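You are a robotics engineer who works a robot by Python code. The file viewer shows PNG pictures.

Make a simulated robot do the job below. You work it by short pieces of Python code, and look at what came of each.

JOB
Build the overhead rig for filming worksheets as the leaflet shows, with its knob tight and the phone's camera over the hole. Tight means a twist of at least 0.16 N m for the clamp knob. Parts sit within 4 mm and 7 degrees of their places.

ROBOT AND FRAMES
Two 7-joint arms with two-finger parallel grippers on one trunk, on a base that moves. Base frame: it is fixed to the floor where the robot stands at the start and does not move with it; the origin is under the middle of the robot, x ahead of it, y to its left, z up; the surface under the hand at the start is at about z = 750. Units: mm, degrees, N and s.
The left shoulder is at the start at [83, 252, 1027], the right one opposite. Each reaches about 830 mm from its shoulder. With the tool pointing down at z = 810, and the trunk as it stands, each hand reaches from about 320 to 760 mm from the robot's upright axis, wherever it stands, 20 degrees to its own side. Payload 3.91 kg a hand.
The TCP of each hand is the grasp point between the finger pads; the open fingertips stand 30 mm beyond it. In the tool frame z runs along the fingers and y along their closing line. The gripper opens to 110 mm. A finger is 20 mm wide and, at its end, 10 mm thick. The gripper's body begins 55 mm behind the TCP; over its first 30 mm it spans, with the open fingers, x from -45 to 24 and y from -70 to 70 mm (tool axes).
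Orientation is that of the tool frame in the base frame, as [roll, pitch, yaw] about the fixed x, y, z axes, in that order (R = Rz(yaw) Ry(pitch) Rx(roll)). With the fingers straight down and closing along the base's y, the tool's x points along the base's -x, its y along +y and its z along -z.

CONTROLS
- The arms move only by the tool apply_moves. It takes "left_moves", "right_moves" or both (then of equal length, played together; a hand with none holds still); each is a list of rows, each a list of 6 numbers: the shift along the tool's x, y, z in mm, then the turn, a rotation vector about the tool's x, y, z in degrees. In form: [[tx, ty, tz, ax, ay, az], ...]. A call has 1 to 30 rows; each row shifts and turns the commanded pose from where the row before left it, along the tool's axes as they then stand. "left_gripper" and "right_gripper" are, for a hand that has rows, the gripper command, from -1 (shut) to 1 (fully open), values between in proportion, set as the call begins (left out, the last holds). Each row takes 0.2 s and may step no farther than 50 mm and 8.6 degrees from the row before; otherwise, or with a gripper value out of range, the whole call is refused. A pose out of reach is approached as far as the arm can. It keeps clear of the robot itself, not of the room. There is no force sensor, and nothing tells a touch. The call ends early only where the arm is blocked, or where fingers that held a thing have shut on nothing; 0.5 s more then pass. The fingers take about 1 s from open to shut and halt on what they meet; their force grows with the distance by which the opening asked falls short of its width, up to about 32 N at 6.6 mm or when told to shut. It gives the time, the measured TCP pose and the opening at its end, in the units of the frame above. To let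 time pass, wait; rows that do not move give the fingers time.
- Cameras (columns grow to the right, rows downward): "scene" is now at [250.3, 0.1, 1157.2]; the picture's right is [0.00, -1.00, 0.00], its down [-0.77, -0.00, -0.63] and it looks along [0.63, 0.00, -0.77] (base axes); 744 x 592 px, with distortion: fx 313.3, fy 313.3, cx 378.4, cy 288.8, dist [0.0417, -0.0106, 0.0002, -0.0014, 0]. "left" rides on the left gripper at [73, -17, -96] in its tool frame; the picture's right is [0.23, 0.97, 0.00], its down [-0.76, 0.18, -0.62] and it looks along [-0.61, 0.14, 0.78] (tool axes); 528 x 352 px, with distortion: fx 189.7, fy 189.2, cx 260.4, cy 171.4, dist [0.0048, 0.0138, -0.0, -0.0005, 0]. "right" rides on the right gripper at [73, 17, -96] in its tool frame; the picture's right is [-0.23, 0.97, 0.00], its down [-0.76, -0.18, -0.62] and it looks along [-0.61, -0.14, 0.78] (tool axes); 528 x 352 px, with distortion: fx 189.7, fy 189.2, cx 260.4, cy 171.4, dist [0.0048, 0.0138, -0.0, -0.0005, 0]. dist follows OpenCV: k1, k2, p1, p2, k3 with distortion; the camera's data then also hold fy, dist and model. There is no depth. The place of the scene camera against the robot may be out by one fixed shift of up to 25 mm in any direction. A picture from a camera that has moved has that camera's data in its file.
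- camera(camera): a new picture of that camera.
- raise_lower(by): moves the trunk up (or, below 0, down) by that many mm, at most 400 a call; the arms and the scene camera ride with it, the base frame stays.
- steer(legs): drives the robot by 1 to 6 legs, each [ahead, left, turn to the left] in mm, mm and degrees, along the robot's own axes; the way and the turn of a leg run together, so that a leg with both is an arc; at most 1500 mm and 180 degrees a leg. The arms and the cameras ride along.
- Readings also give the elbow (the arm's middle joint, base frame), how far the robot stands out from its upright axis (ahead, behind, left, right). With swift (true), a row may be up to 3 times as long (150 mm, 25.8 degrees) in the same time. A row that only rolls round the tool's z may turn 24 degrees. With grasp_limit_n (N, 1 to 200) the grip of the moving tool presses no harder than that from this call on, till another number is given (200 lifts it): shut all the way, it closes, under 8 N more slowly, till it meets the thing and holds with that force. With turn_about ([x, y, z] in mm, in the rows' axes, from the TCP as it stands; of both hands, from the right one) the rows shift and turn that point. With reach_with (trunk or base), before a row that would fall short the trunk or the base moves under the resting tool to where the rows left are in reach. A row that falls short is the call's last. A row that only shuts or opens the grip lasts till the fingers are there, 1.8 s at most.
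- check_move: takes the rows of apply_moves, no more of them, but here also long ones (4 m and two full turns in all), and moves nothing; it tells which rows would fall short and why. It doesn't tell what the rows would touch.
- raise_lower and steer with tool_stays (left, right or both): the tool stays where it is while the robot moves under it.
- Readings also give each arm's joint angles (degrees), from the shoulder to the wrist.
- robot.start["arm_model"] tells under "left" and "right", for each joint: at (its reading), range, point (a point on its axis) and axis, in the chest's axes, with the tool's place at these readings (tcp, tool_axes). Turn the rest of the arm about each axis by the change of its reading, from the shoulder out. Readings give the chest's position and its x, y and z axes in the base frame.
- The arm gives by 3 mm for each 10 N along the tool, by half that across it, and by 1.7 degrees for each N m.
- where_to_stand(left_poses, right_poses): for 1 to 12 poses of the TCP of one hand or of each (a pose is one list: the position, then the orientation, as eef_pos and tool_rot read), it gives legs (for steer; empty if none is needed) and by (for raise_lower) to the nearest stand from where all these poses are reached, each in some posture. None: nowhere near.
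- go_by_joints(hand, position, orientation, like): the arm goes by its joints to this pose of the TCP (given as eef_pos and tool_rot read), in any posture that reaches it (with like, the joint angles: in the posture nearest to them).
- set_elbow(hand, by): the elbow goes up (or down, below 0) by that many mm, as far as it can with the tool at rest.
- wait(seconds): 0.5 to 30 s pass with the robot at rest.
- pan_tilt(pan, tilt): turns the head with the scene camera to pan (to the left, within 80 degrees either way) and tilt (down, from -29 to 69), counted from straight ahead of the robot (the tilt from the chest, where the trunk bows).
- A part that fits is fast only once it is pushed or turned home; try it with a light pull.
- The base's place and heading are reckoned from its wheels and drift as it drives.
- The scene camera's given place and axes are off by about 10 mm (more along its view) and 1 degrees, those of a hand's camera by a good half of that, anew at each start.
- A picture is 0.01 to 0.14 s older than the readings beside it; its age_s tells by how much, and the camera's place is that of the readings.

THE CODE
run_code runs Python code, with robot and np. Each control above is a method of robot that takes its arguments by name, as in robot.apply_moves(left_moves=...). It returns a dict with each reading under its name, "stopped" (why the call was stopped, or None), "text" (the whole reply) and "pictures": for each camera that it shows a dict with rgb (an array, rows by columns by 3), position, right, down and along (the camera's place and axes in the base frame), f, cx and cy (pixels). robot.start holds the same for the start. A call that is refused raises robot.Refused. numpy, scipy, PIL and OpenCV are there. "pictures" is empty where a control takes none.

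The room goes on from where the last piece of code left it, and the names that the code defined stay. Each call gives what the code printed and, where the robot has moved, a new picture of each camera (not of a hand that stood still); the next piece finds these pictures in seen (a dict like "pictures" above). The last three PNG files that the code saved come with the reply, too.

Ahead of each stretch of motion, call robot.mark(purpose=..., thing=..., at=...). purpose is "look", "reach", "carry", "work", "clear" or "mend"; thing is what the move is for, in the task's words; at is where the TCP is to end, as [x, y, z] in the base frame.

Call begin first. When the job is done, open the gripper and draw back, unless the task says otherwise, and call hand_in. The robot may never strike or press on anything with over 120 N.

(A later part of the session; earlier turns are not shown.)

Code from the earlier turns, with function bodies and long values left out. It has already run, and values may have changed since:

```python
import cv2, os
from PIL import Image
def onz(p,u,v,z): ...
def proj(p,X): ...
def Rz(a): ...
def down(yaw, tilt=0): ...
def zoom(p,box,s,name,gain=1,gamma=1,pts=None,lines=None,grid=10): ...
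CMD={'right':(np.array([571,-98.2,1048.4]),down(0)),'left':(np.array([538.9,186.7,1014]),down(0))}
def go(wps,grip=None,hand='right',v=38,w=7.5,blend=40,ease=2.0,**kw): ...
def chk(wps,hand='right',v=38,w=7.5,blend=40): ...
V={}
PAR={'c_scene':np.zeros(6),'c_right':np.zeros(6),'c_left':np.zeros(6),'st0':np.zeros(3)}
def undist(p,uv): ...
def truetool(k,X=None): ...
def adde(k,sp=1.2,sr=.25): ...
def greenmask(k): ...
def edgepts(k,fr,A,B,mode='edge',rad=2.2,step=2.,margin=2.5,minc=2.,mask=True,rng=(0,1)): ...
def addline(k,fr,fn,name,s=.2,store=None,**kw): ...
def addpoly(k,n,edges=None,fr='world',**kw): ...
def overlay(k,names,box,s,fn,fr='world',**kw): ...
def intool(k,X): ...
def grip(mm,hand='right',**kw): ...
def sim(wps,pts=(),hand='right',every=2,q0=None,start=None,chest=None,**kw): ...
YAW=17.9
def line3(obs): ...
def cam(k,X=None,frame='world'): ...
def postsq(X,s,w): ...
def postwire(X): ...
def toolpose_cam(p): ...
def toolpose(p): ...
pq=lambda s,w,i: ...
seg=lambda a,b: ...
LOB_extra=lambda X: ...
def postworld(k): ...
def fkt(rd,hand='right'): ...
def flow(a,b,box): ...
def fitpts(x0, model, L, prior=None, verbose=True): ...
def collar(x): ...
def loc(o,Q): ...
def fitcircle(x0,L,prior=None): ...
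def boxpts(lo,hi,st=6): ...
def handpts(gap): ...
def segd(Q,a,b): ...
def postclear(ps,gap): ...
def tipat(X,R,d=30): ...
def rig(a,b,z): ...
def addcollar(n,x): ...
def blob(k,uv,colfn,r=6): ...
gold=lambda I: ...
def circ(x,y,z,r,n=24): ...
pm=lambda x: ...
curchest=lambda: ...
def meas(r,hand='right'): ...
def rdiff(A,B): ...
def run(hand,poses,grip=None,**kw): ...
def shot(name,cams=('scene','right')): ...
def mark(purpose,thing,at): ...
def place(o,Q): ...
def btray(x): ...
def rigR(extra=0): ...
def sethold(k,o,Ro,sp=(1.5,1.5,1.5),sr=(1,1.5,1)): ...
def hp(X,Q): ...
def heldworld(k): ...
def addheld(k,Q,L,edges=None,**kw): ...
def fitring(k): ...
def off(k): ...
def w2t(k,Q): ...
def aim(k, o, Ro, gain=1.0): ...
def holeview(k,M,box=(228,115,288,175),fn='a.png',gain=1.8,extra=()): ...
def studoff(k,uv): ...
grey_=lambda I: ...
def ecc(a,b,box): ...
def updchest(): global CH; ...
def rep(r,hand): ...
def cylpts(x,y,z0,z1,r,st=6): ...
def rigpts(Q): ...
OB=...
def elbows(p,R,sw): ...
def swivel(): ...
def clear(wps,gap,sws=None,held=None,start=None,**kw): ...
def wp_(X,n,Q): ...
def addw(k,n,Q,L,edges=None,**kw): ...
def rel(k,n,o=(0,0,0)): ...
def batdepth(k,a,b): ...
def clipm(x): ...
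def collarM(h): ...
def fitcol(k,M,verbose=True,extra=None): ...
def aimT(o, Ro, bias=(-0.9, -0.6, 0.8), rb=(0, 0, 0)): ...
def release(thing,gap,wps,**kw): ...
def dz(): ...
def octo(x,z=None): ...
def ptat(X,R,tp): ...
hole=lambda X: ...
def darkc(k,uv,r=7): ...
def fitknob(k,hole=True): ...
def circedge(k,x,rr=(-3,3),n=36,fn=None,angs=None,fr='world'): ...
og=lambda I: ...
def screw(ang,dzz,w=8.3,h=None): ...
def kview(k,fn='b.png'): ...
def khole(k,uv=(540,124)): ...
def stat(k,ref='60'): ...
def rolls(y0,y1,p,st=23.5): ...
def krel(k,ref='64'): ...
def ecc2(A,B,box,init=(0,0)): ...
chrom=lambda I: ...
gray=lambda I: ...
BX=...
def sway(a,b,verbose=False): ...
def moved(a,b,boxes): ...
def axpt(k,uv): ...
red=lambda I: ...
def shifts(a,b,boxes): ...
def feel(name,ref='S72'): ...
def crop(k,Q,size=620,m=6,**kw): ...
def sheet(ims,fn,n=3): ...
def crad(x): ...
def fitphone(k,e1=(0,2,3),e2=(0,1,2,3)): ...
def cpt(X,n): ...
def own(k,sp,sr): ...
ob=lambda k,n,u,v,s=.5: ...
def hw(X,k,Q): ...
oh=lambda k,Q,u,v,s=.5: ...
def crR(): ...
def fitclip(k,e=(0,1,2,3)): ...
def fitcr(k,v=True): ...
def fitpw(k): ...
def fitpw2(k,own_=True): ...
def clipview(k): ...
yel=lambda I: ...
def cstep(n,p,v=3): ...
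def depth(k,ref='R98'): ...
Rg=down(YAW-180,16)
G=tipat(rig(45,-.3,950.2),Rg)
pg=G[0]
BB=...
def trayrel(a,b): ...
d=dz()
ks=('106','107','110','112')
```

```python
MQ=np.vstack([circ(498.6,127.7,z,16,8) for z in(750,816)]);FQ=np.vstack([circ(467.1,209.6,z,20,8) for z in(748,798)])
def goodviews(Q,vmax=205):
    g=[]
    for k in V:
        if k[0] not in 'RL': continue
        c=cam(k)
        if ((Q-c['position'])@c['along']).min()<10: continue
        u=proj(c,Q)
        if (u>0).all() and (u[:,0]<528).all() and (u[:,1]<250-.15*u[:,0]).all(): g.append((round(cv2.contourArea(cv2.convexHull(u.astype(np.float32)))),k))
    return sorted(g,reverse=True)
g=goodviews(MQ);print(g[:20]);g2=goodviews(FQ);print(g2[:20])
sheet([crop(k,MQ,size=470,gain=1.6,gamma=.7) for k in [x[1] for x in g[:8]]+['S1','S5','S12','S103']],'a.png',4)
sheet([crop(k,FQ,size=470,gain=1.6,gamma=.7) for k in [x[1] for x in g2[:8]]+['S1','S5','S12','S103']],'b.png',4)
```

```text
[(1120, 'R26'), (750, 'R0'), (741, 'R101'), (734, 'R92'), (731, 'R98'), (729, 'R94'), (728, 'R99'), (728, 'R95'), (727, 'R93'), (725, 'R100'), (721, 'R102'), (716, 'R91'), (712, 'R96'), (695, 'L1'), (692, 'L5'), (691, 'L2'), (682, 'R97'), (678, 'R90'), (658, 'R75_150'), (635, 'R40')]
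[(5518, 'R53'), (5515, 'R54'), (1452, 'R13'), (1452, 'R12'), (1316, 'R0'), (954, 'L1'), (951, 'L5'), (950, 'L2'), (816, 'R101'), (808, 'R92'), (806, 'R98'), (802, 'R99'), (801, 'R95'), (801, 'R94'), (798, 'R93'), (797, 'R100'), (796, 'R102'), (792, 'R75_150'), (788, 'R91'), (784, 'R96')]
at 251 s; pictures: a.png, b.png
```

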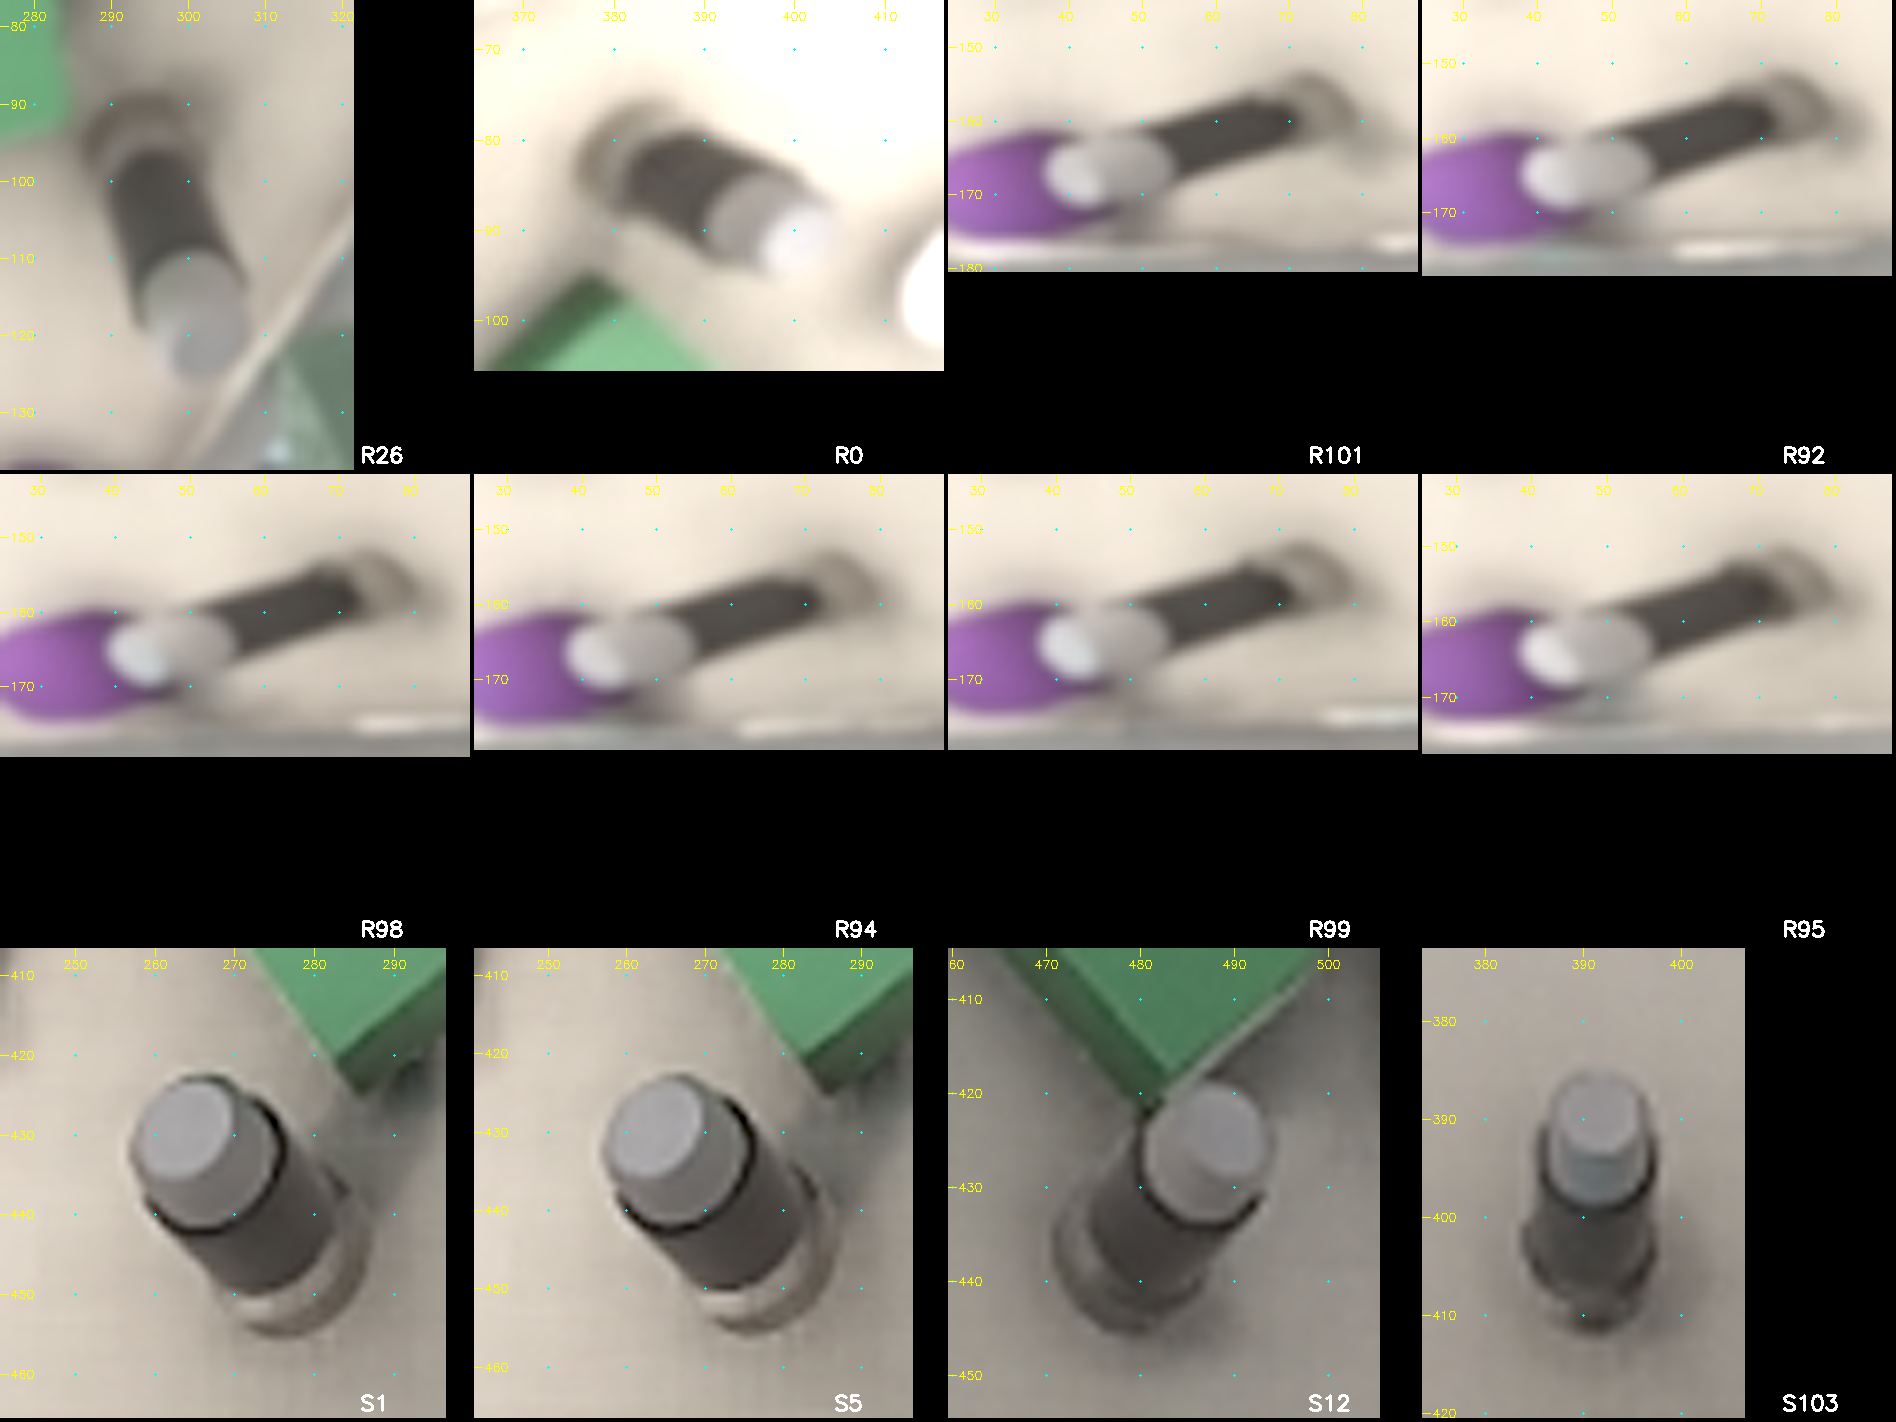

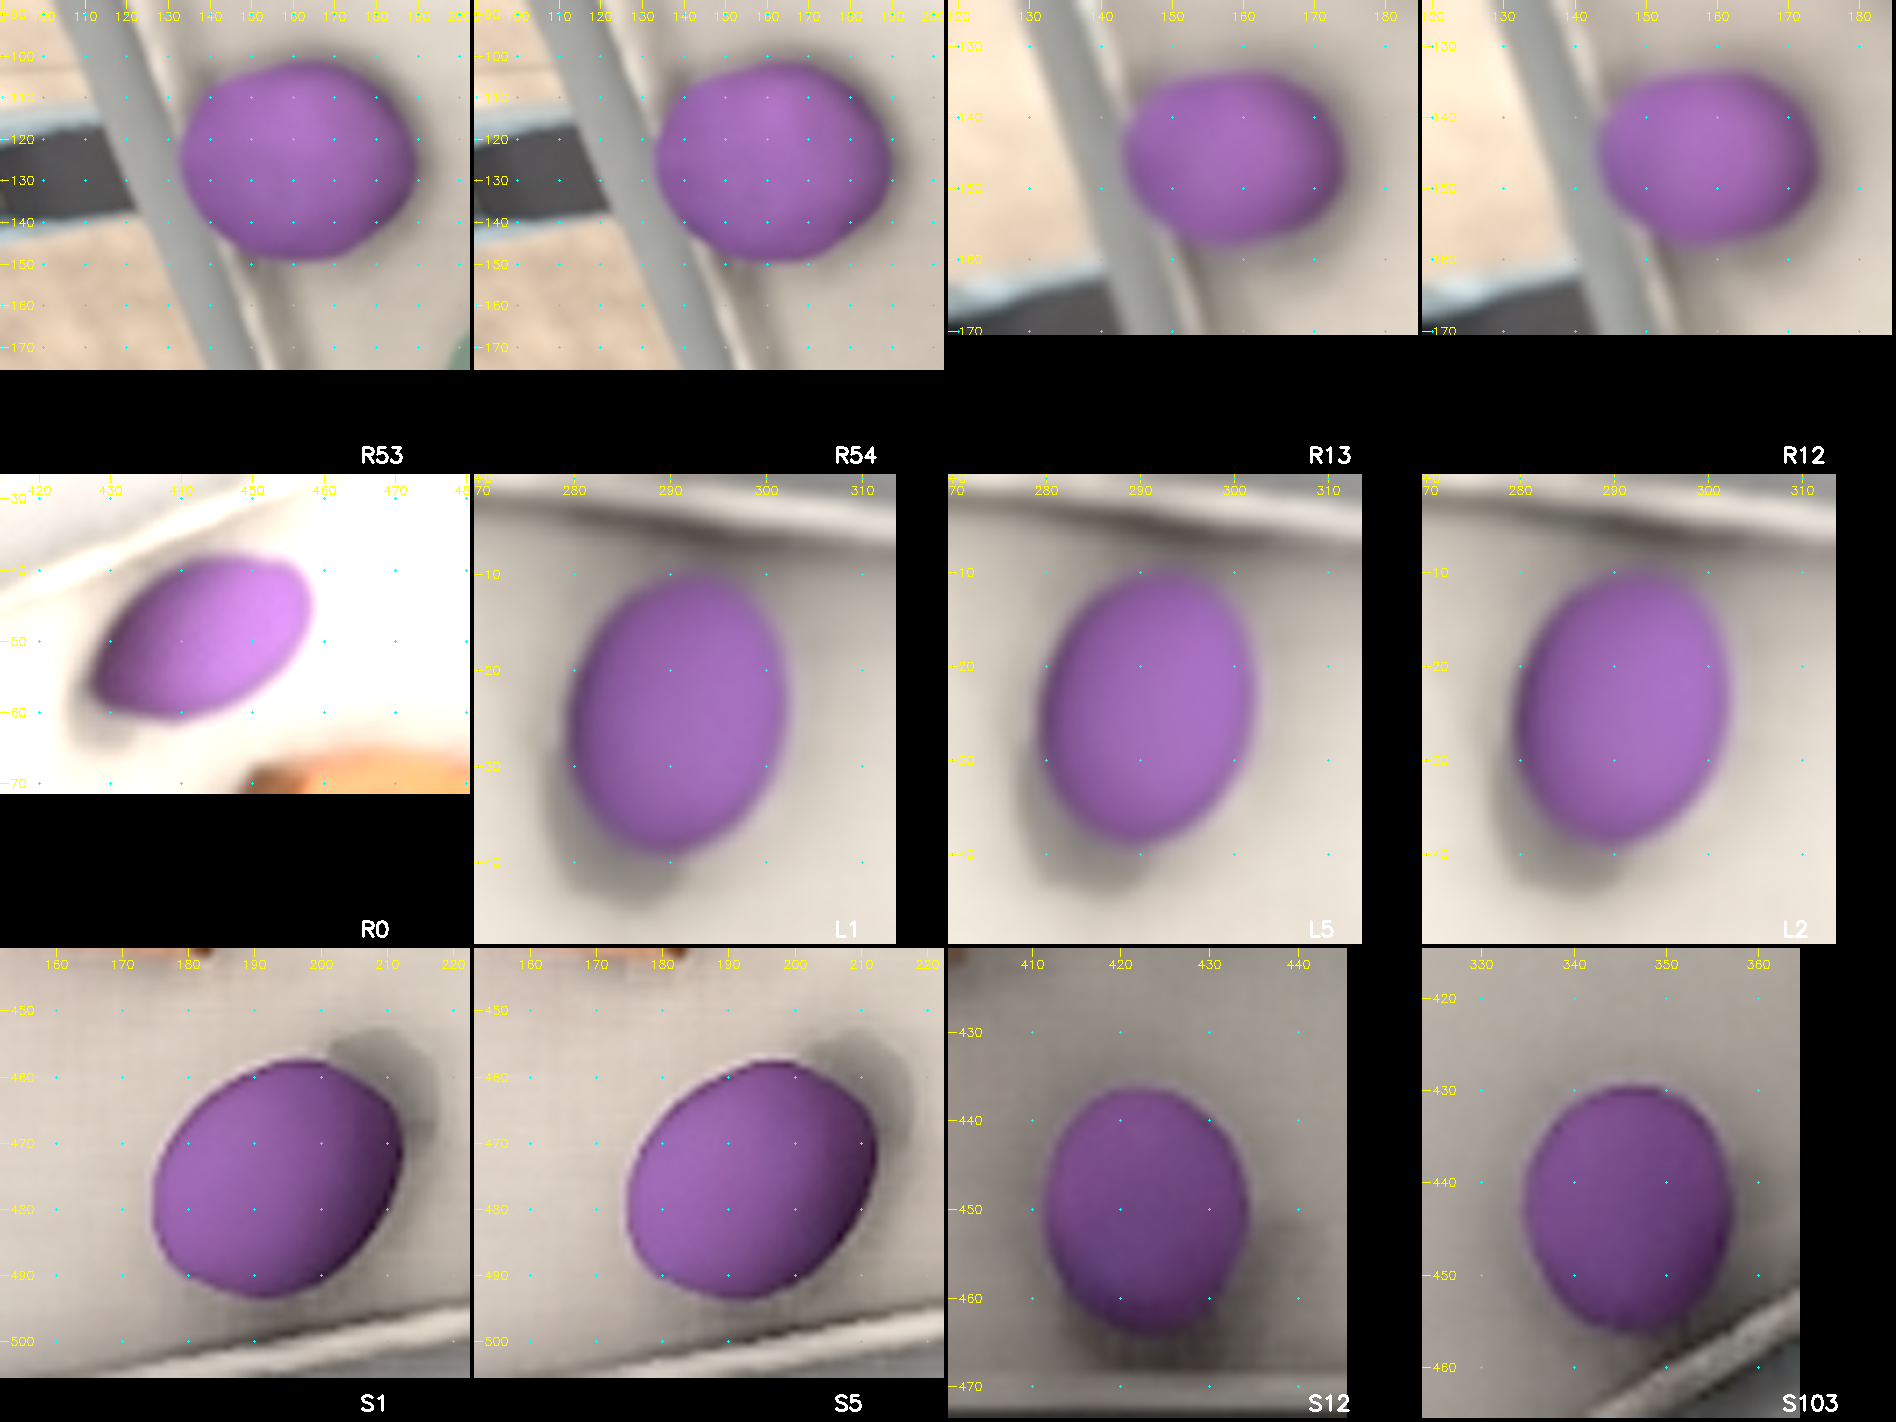

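```python
Rm=down(-135,-8);Gm=tipat([498.6,127.7,782],Rm)
W=[tipat(rig(48,0,1000),down(YAW-180,13))+(20,),tipat(rig(50,4,1040),down(YAW-180,6))+(20,),tipat(rig(45,95,1046),down(-158,0)),tipat([590,40,960],down(-143,-6)),tipat([500,126,850],Rm),tipat([498.6,127.7,826],Rm)+(18,)]
sim(W+[Gm],blend=25,every=2);clear(W+[Gm],84,blend=25);chk(W+[Gm],blend=25)
```

```text
0 e0 [126.  42. -94.  39. -90. 109. -13.] el [ 523. -180. 1146.] wr [ 831. -179. 1169.]
2 e0 [131.  42. -98.  40. -87. 110. -12.] el [ 518. -184. 1167.] wr [ 824. -181. 1206.]
4 e0 [136.  46. -98.  47. -85. 108.  -9.] el [ 502. -203. 1187.] wr [ 804. -183. 1249.]
6 e0 [139.  52. -97.  69. -82. 105.   5.] el [ 479. -232. 1191.] wr [ 761. -131. 1264.]
8 e0 [138.  57. -94.  89. -80. 100.  16.] el [ 462. -253. 1180.] wr [ 707.  -78. 1247.]
10 e0 [134.  60. -92. 106. -80.  96.  25.] el [ 453. -266. 1166.] wr [ 650.  -34. 1219.]
12 e0 [131.  60. -90. 120. -83.  91.  34.] el [ 456. -265. 1155.] wr [ 593.    9. 1190.]
14 e0 [125.  57. -91. 130. -89.  86.  43.] el [ 472. -251. 1139.] wr [ 545.   48. 1147.]
16 e0 [119.  50. -94. 137. -99.  83.  52.] el [ 496. -224. 1113.] wr [ 502.   84. 1096.]
18 e0 [ 113.   46.  -97.  139. -108.   81.   58.] el [ 511. -200. 1087.] wr [ 478.  105. 1058.]
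20 e0 [ 107.   45. -101.  136. -117.   79.   57.] el [ 508. -197. 1056.] wr [ 477.  106. 1009.]
21 e0 [ 105.   45. -101.  135. -118.   78.   57.] el [ 507. -197. 1049.] wr [ 477.  106. 1000.]
hand {'fing/post': 35, 'body/post': 25, 'fing/ring': 12, 'fing/mic': 33, 'fing/ball': 21, 'fing/rim': 19, 'fing/bat': 7, 'fing/stack': 33, 'fing/cradle': 35, 'fing/marm': 14, 'body/marm': 34, 'fing/knob': 21, 'body/knob': 10}
  swivel -17 arm clearance 21 at 50/55
  swivel -2 arm clearance 32 at 54/55
  swivel 13 arm clearance 55 at 0/55
22 rows: every row is in reach
at 251 s; pictures: scene
```

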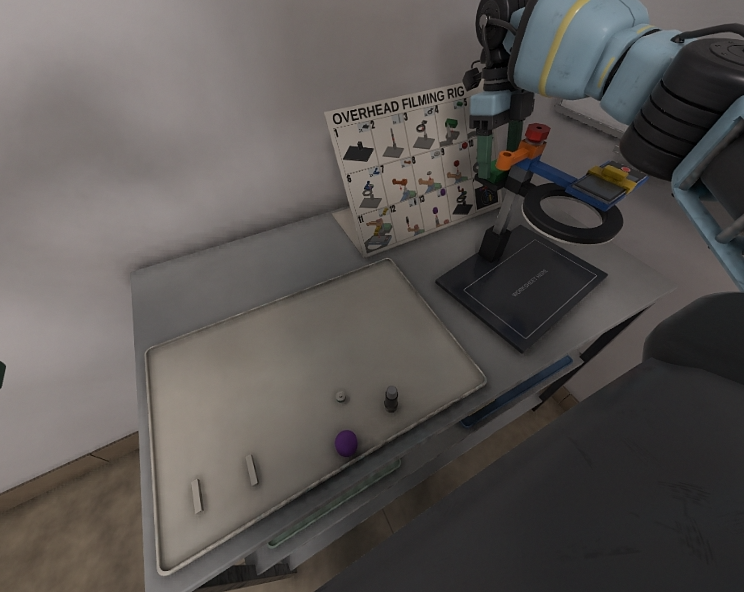

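```python
Rm=down(-135,-5);Gm=tipat([498.6,127.7,782],Rm)
W=W[:3]+[tipat([590,40,965],down(-143,-4)),tipat([500,126,852],Rm),tipat([498.6,127.7,826],Rm)+(18,)]
mark('clear','green battery',W[1][0]);grip(84);shot('113');trayrel('106','113')
mark('reach','microphone',Gm[0]);go(W,blend=25);shot('114')
def miccirc(x,y,z): return [circ(x,y,z,7),circ(x,y,z-14,9),circ(x,y,z-46,9)]
a=overlay('R114',miccirc(498.6,127.7,814.1),(225,90,295,165),10,None,gain=1.5,gamma=.8);b=zoom(V['R114'],(225,90,295,165),10,None,gain=1.5,gamma=.8);Image.fromarray(np.hstack([a,b])).save('a.png')
```

```text
t 251.4 stop None | cmd [ 781.7 -195.3  981.2] meas-cmd [0.6 0.2 1.6] fk-cmd [-0.   0.2  1.2] rot [0.0, 0.0, 0.05] gap 84.4 
   q [124.2, 41.2, -91.8, 38.6, -92.5, 110.0, -13.2] elbow [521.0, -176.2, 1141.7] chest [175.0, 227.1, 1124.7]
   tray in hand 106 113 [[0.4099999964237213, -2.140000104904175], [-0.009999999776482582, -1.440000057220459]] batt [1.0099999904632568, -3.880000114440918]
t 255.9 stop None | cmd [496.8 125.9 855.9] meas-cmd [1.9 0.7 1. ] fk-cmd [0.3 0.7 1.6] rot [-0.21, 0.21, -0.05] gap 84.4 
   q [111.7, 43.4, -97.7, 135.5, -106.4, 82.4, 56.5] elbow [513.7, -187.8, 1078.4] chest [176.3, 227.6, 1124.7]
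at 256 s; pictures: scene, right, a.png
```

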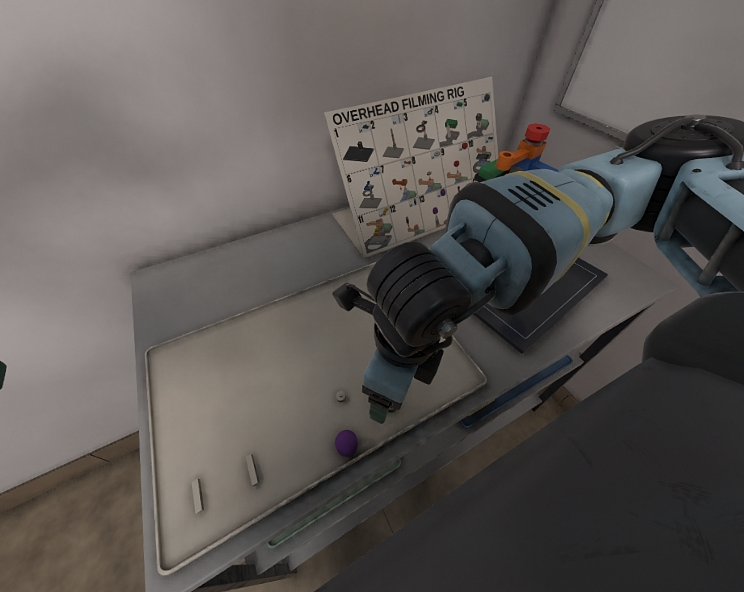

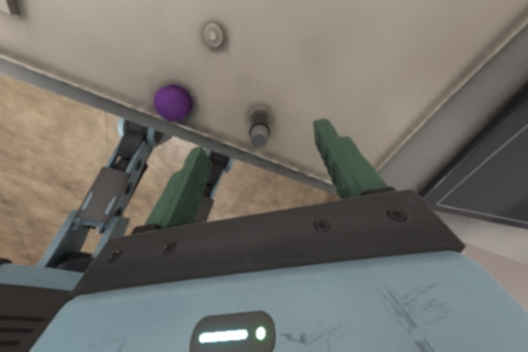

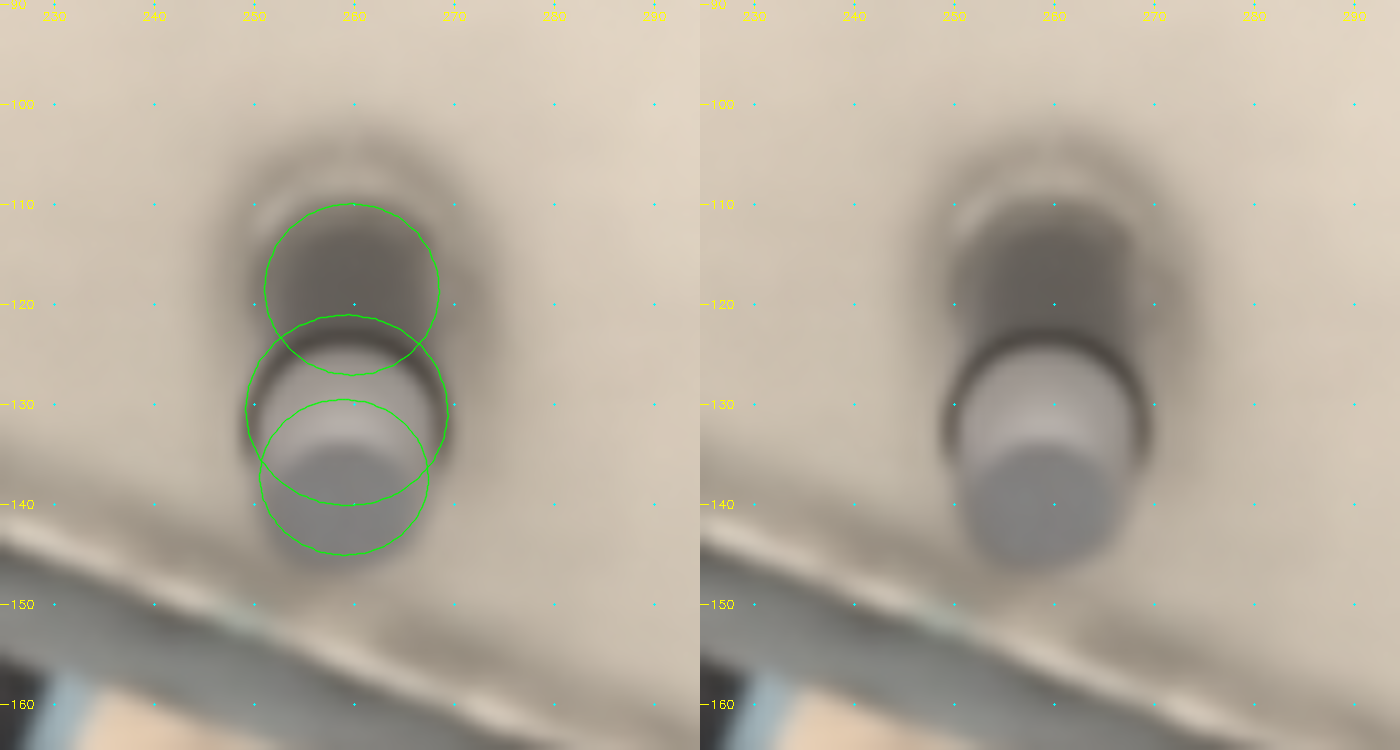

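```python
Lm=[('R114',0,258.7,140.3),('R26',0,301.5,121.3),('S1',0,263.8,429.6),('S103',0,391.4,389),('S12',0,488.3,424.2),('R92',0,42.3,165.5),('R114',1,259.1,132),('S1',1,267.3,433.7),('S103',1,391.5,393.8),('S12',1,486.3,427.8),('R114',2,259.6,112.3)]
d=cam('R114')['position'][:2]-[498,127];d/=np.linalg.norm(d)
xm=fitpts([498.6,127.7,814,800,768],lambda x:np.array([[x[0],x[1],x[2]],[x[0],x[1],x[3]],[x[0]+9*d[0],x[1]+9*d[1],x[4]]]),Lm)
for z in(812,814,816,818): print(z,onz(cam('R114'),258.7,140.3,z))
hs=[circ(xm[0],xm[1],xm[2],5.8),circ(xm[0],xm[1],xm[3],9),circ(xm[0],xm[1],xm[4],9),circ(xm[0],xm[1],761,11),circ(xm[0],xm[1],752,11)]
sheet([crop(k,MQ,size=600,gain=1.6,gamma=.7,polys=hs) for k in ('R114','R26','R92','S1','S12','S103')],'a.png',3)
```

```text
[497.9, 127.3, 814.7, 800.6, 773.5] rms 0.58 max 1.7
812 [495.4 126.  812. ]
814 [496.2 126.5 814. ]
816 [497.1 126.9 816. ]
818 [497.9 127.4 818. ]
at 256 s; pictures: a.png
```

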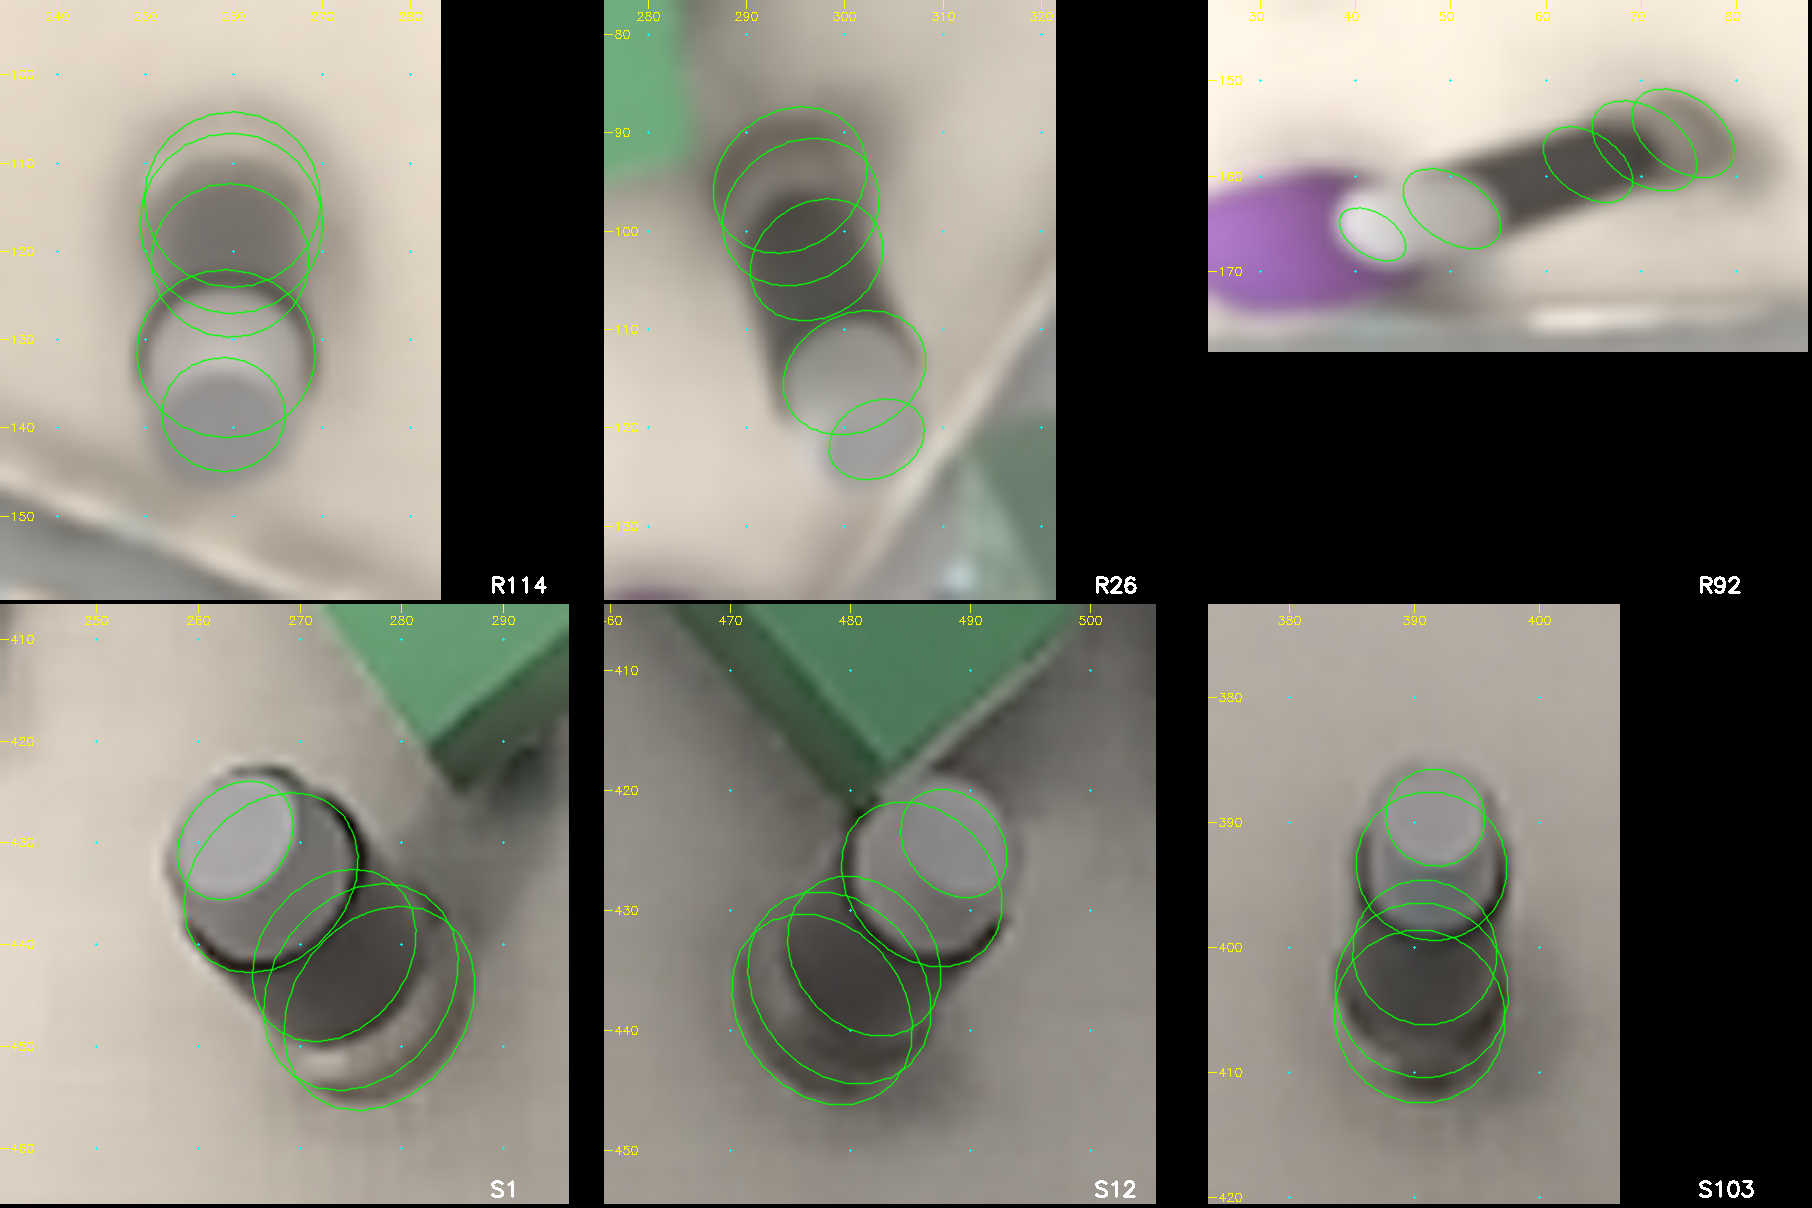

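```python
bias=truetool('R114')[0]-CMD['right'][0];Gm=ptat([497.4,127.1,791],Rm,[0,0,20]);pg=Gm[0]-bias
mark('reach','microphone',pg);go([(pg,Rm,13)],grip=34);shot('115');grip(0);shot('116')
hs=[circ(497.3,127,816,5.8),circ(497.3,127,801,9),circ(497.3,127,771,9)]
sheet([overlay('R115',hs,(225,105,295,180),9,None,gain=1.5,gamma=.8),zoom(V['R115'],(225,105,295,180),9,None,gain=1.8,gamma=.7),zoom(V['R116'],(225,105,295,180),9,None,gain=1.8,gamma=.7)],'a.png')
```

```text
t 257.5 stop None | cmd [495.7 125.2 809.6] meas-cmd [-0.   0.9  1.5] fk-cmd [-1.1  0.8  1.3] rot [-0.14, 0.28, -0.04] gap 34.2 
   q [106.9, 42.7, -102.3, 133.0, -114.2, 78.8, 56.5] elbow [512.2, -183.7, 1055.0] chest [176.2, 227.7, 1125.0]
t 258.3 stop None | cmd [495.7 125.2 809.6] meas-cmd [-0.   0.8  1.4] fk-cmd [-1.1  0.8  1.2] rot [-0.14, 0.28, -0.04] gap 17.5 
   q [106.9, 42.7, -102.3, 133.0, -114.2, 78.8, 56.5] elbow [512.2, -183.7, 1055.0] chest [176.2, 227.6, 1124.9]
at 258 s; pictures: scene, right, a.png
```

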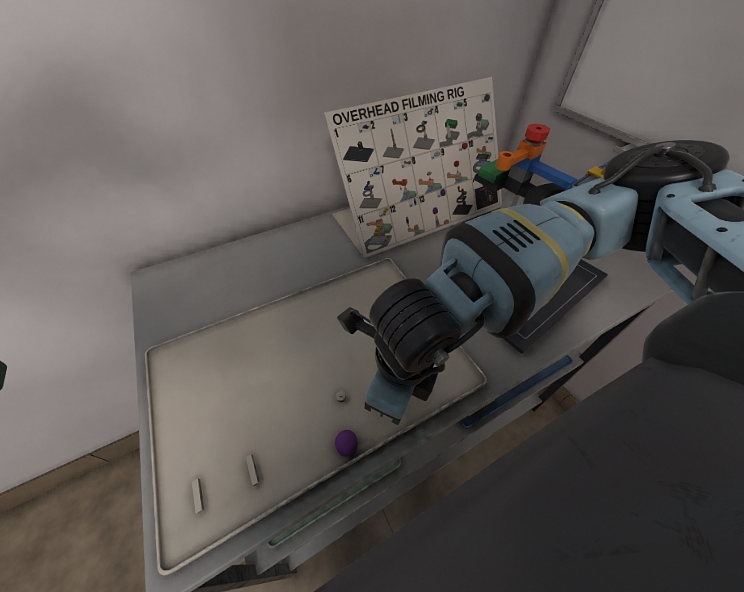

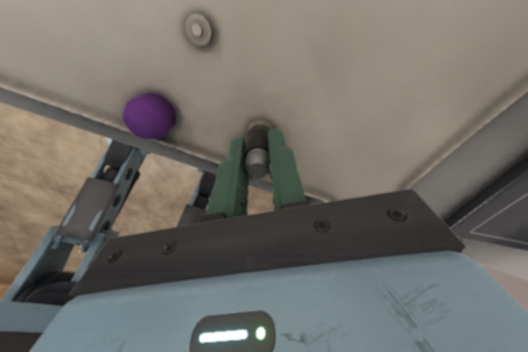

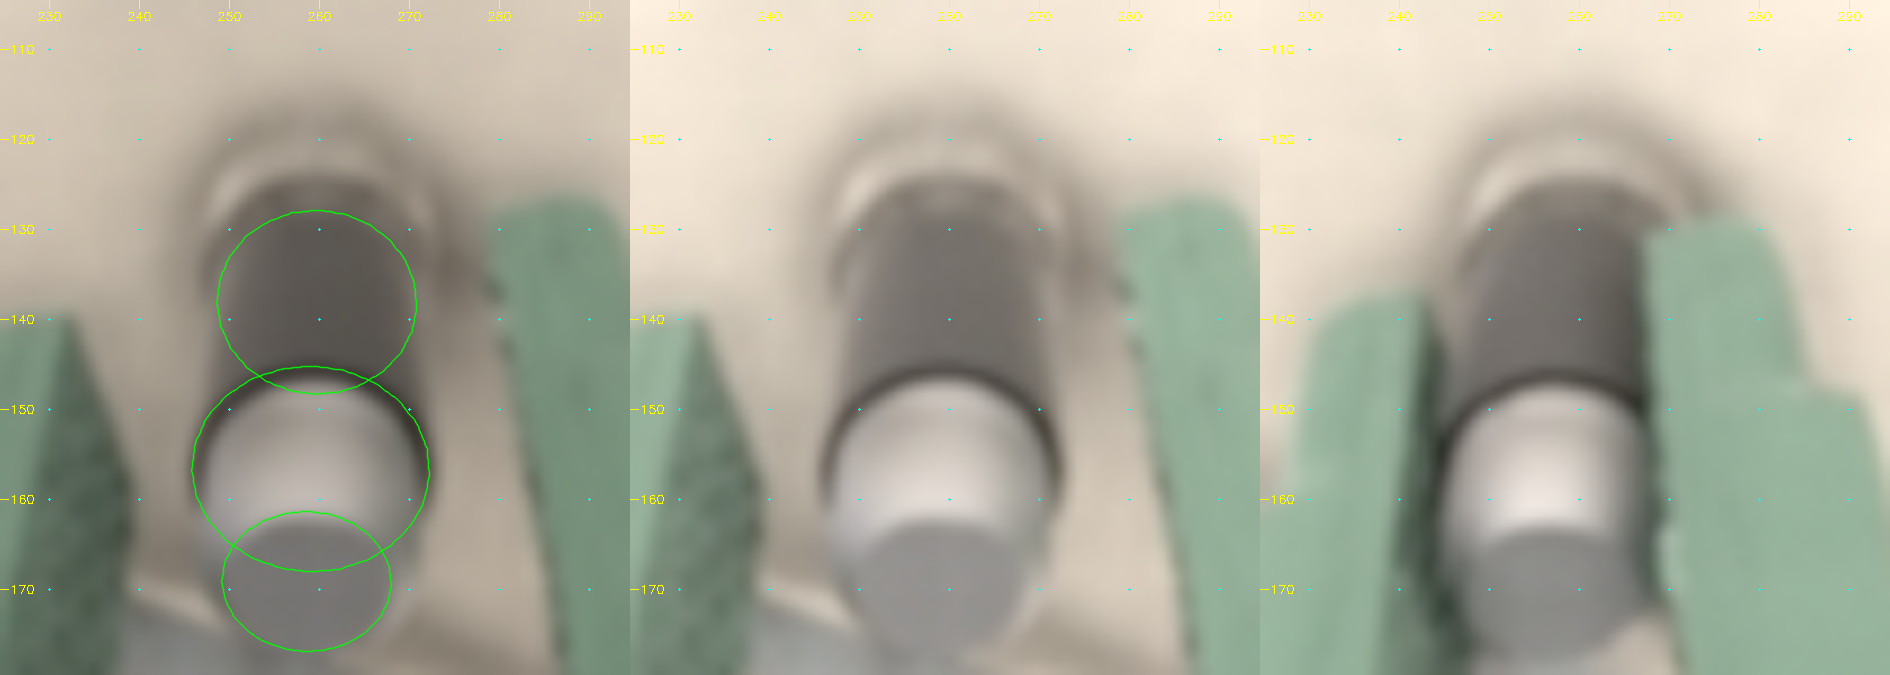

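```python
def dk(k,r=9):
    u=proj(cam(k),rig(0,70,1020))[0];return u
sethold('R116',[497.0,127.6,801],np.eye(3),sp=(1,.5,1),sr=(1,1,.01));PAR['h'][1]=-.5;print(PAR['h'])
SK=rig(0,70,1020);p0,R0=CMD['right'];HM=hp(PAR,cylpts(0,0,-49,15,9,4));OB.pop('mic',None)
T=aimT(SK+[0,0,48+9],np.eye(3),bias=(-.3,.7,1.));P1=T[0]+Rz(-135)@[13,-13,0]
W=[(p0+[0,0,35],R0,12),(np.array([545,45,980]),R0),(P1+[-50,45,8],R0),(P1,R0,20)]
sim(W,blend=30,every=3);clear(W,18,held=HM,blend=30)
mark('carry','microphone',T[0]+[0,0,-25]);go(W,blend=30);shot('117');V['R117']['e']='e_R16'
MM={'top':circ(0,0,15,5.8),'sh':circ(0,0,0,9),'bot':circ(0,0,-30,9),'tip':circ(0,0,-48,5.5)}
hs=[hw(PAR,'R117',MM[n]) for n in MM]+[circ(*SK,6.2),circ(*SK,11)]
Image.fromarray(np.hstack([overlay('R117',hs,(225,85,305,185),9,None,gain=1.5,gamma=.8),zoom(V['R117'],(225,85,305,185),9,None,gain=1.5,gamma=.8)])).save('a.png')
Image.fromarray(np.hstack([overlay('S117',hs,(465,85,535,175),10,None,gain=1.5,gamma=.8),zoom(V['S117'],(465,85,535,175),10,None,gain=1.8,gamma=.8)])).save('b.png')
```

```text
[ 1.7 -0.5  9.8  0.   0.   0. ]
0 e0 [ 106.   43. -102.  133. -115.   79.   56.] el [ 512. -189. 1055.] wr [ 484.  113. 1002.]
3 e0 [ 109.   44.  -98.  135. -110.   82.   56.] el [ 511. -194. 1069.] wr [ 486.  111. 1033.]
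6 e0 [117.  53. -92. 136. -97.  85.  47.] el [ 488. -233. 1109.] wr [ 508.   75. 1099.]
9 e0 [126.  62. -85. 131. -83.  92.  32.] el [ 447. -273. 1143.] wr [ 544.   17. 1181.]
12 e0 [131.  68. -82. 117. -78. 100.  14.] el [ 416. -296. 1153.] wr [ 593.  -59. 1240.]
15 e0 [135.  69. -82. 102. -79. 106.  -1.] el [ 412. -297. 1162.] wr [ 637. -121. 1280.]
18 e0 [135.  67. -84.  91. -82. 106. -11.] el [ 420. -291. 1164.] wr [ 675. -156. 1275.]
19 e0 [135.  67. -85.  90. -82. 105. -12.] el [ 421. -290. 1165.] wr [ 678. -159. 1275.]
hand {'fing/rim': 30, 'held/rim': 32, 'fing/marm': 38, 'held/marm': 9, 'fing/knob': 40}
  swivel -13 arm clearance 21 at 0/42
  swivel 2 arm clearance 41 at 0/42
  swivel 17 arm clearance 96 at 0/42
t 262.7 stop None | cmd [ 689.9 -147.6 1085.6] meas-cmd [1.5 1.8 1. ] fk-cmd [0.5 1.9 1.3] rot [-0.14, 0.28, -0.04] gap 17.5 
   q [133.3, 66.0, -81.9, 89.7, -82.8, 106.9, -11.4] elbow [423.0, -287.9, 1158.2] chest [176.3, 227.6, 1124.5]
at 263 s; pictures: scene, right, a.png, b.png
```

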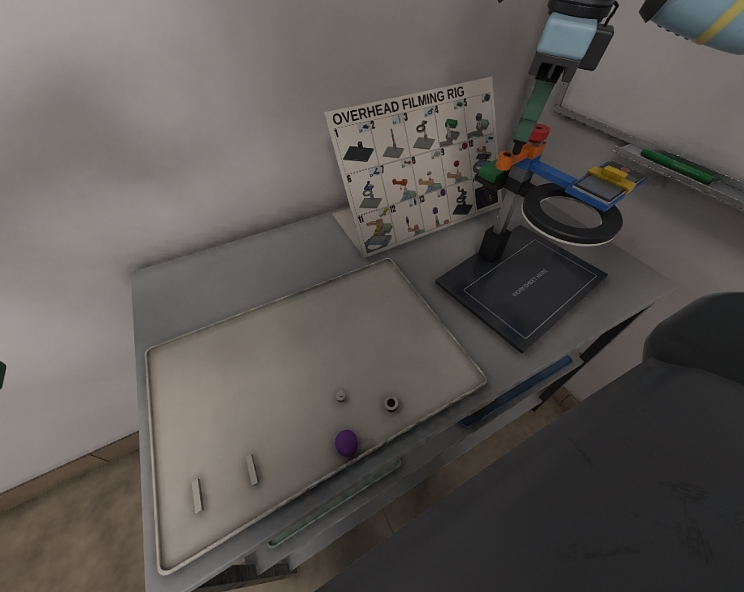

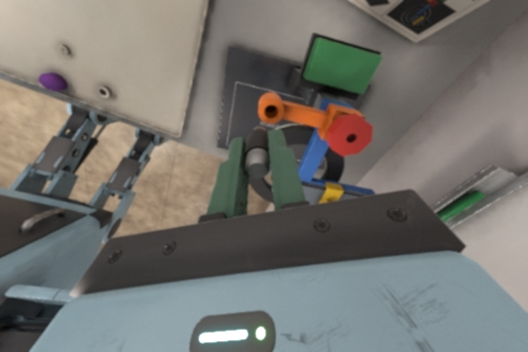

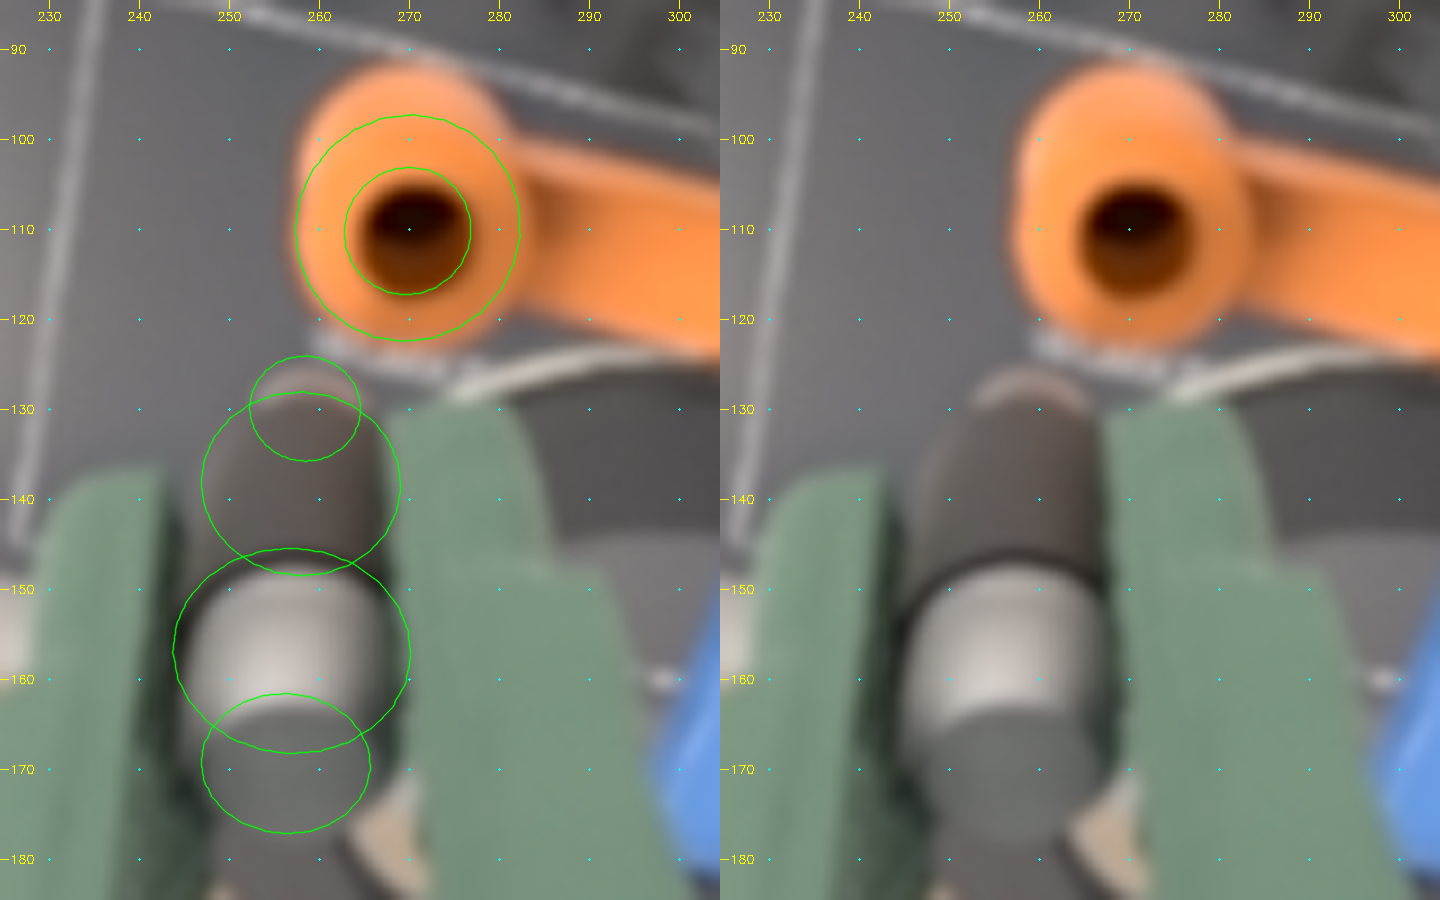

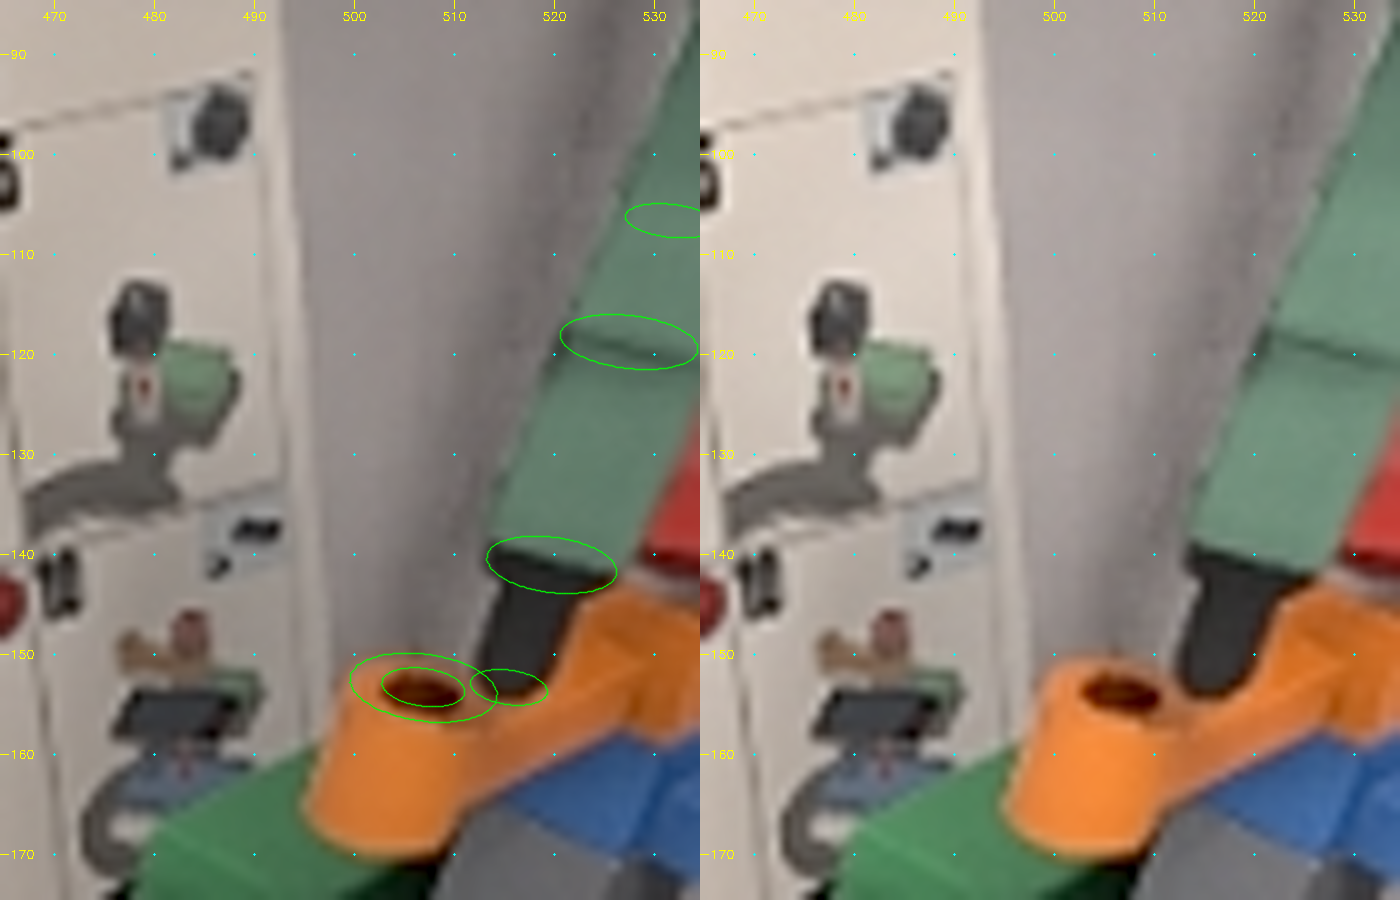

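```python
SK=onz(cam('R117'),270.4,111.0,1020.3);print(SK,rig(0,70,1020));PAR['h'][:2]+=[-.15,.35]
pa,Ra=aim('R117',SK+[0,0,48+5],np.eye(3),.7);pb,Rb=aim('R117',SK+[0,0,48+.5],np.eye(3),.7)
go([(pa,Ra,9),(pb,Rb,3)],blend=3);shot('118');V['R118']['e']='e_R16'
def micview(k):
    hs=[hw(PAR,'R'+k,MM[n]) for n in MM]+[circ(*SK,6.),circ(*SK,11.3)]
    Image.fromarray(np.hstack([overlay('R'+k,hs,(230,95,295,165),8,None,gain=1.5,gamma=.8),zoom(V['R'+k],(230,95,295,165),8,None,gain=1.6,gamma=.8),zoom(V['S'+k],(485,120,541,176),10,None,gain=1.8,gamma=.8)])).save('a.png')
    print('tip-socket',(hw(PAR,'R'+k,[0,0,-48])-SK).round(2).tolist(),'dz %.1f'%dz())
micview('118')
```

```text
[ 709.2 -145.5 1020.3] [ 709.4 -144.8 1020. ]
Traceback (most recent call last):
  File "code48", line 9, in rep
    def rep(r,hand): updchest();_rep2(r,hand)
                                ~~~~~^^^^^^^^
  File "code35", line 11, in rep
    p,R=CMD[hand];m=meas(r,hand);f=fkt(r,hand)
                                   ~~~^^^^^^^^
  File "code23", line 3, in fkt
    p,R,_,_=fkj(hand,rd[hand+'_joint angles']);return CH[1]@p+CH[0],CH[1]@R
            ~~~^^^^^^^^^^^^^^^^^^^^^^^^^^^^^^^
  File "code4", line 7, in fkj
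    m=MM[hand];R=np.eye(3);t=np.zeros(3);pts=[];axs=[]
      ~~^^^^^^
KeyError: 'right'
at 264 s; pictures: scene, right
```

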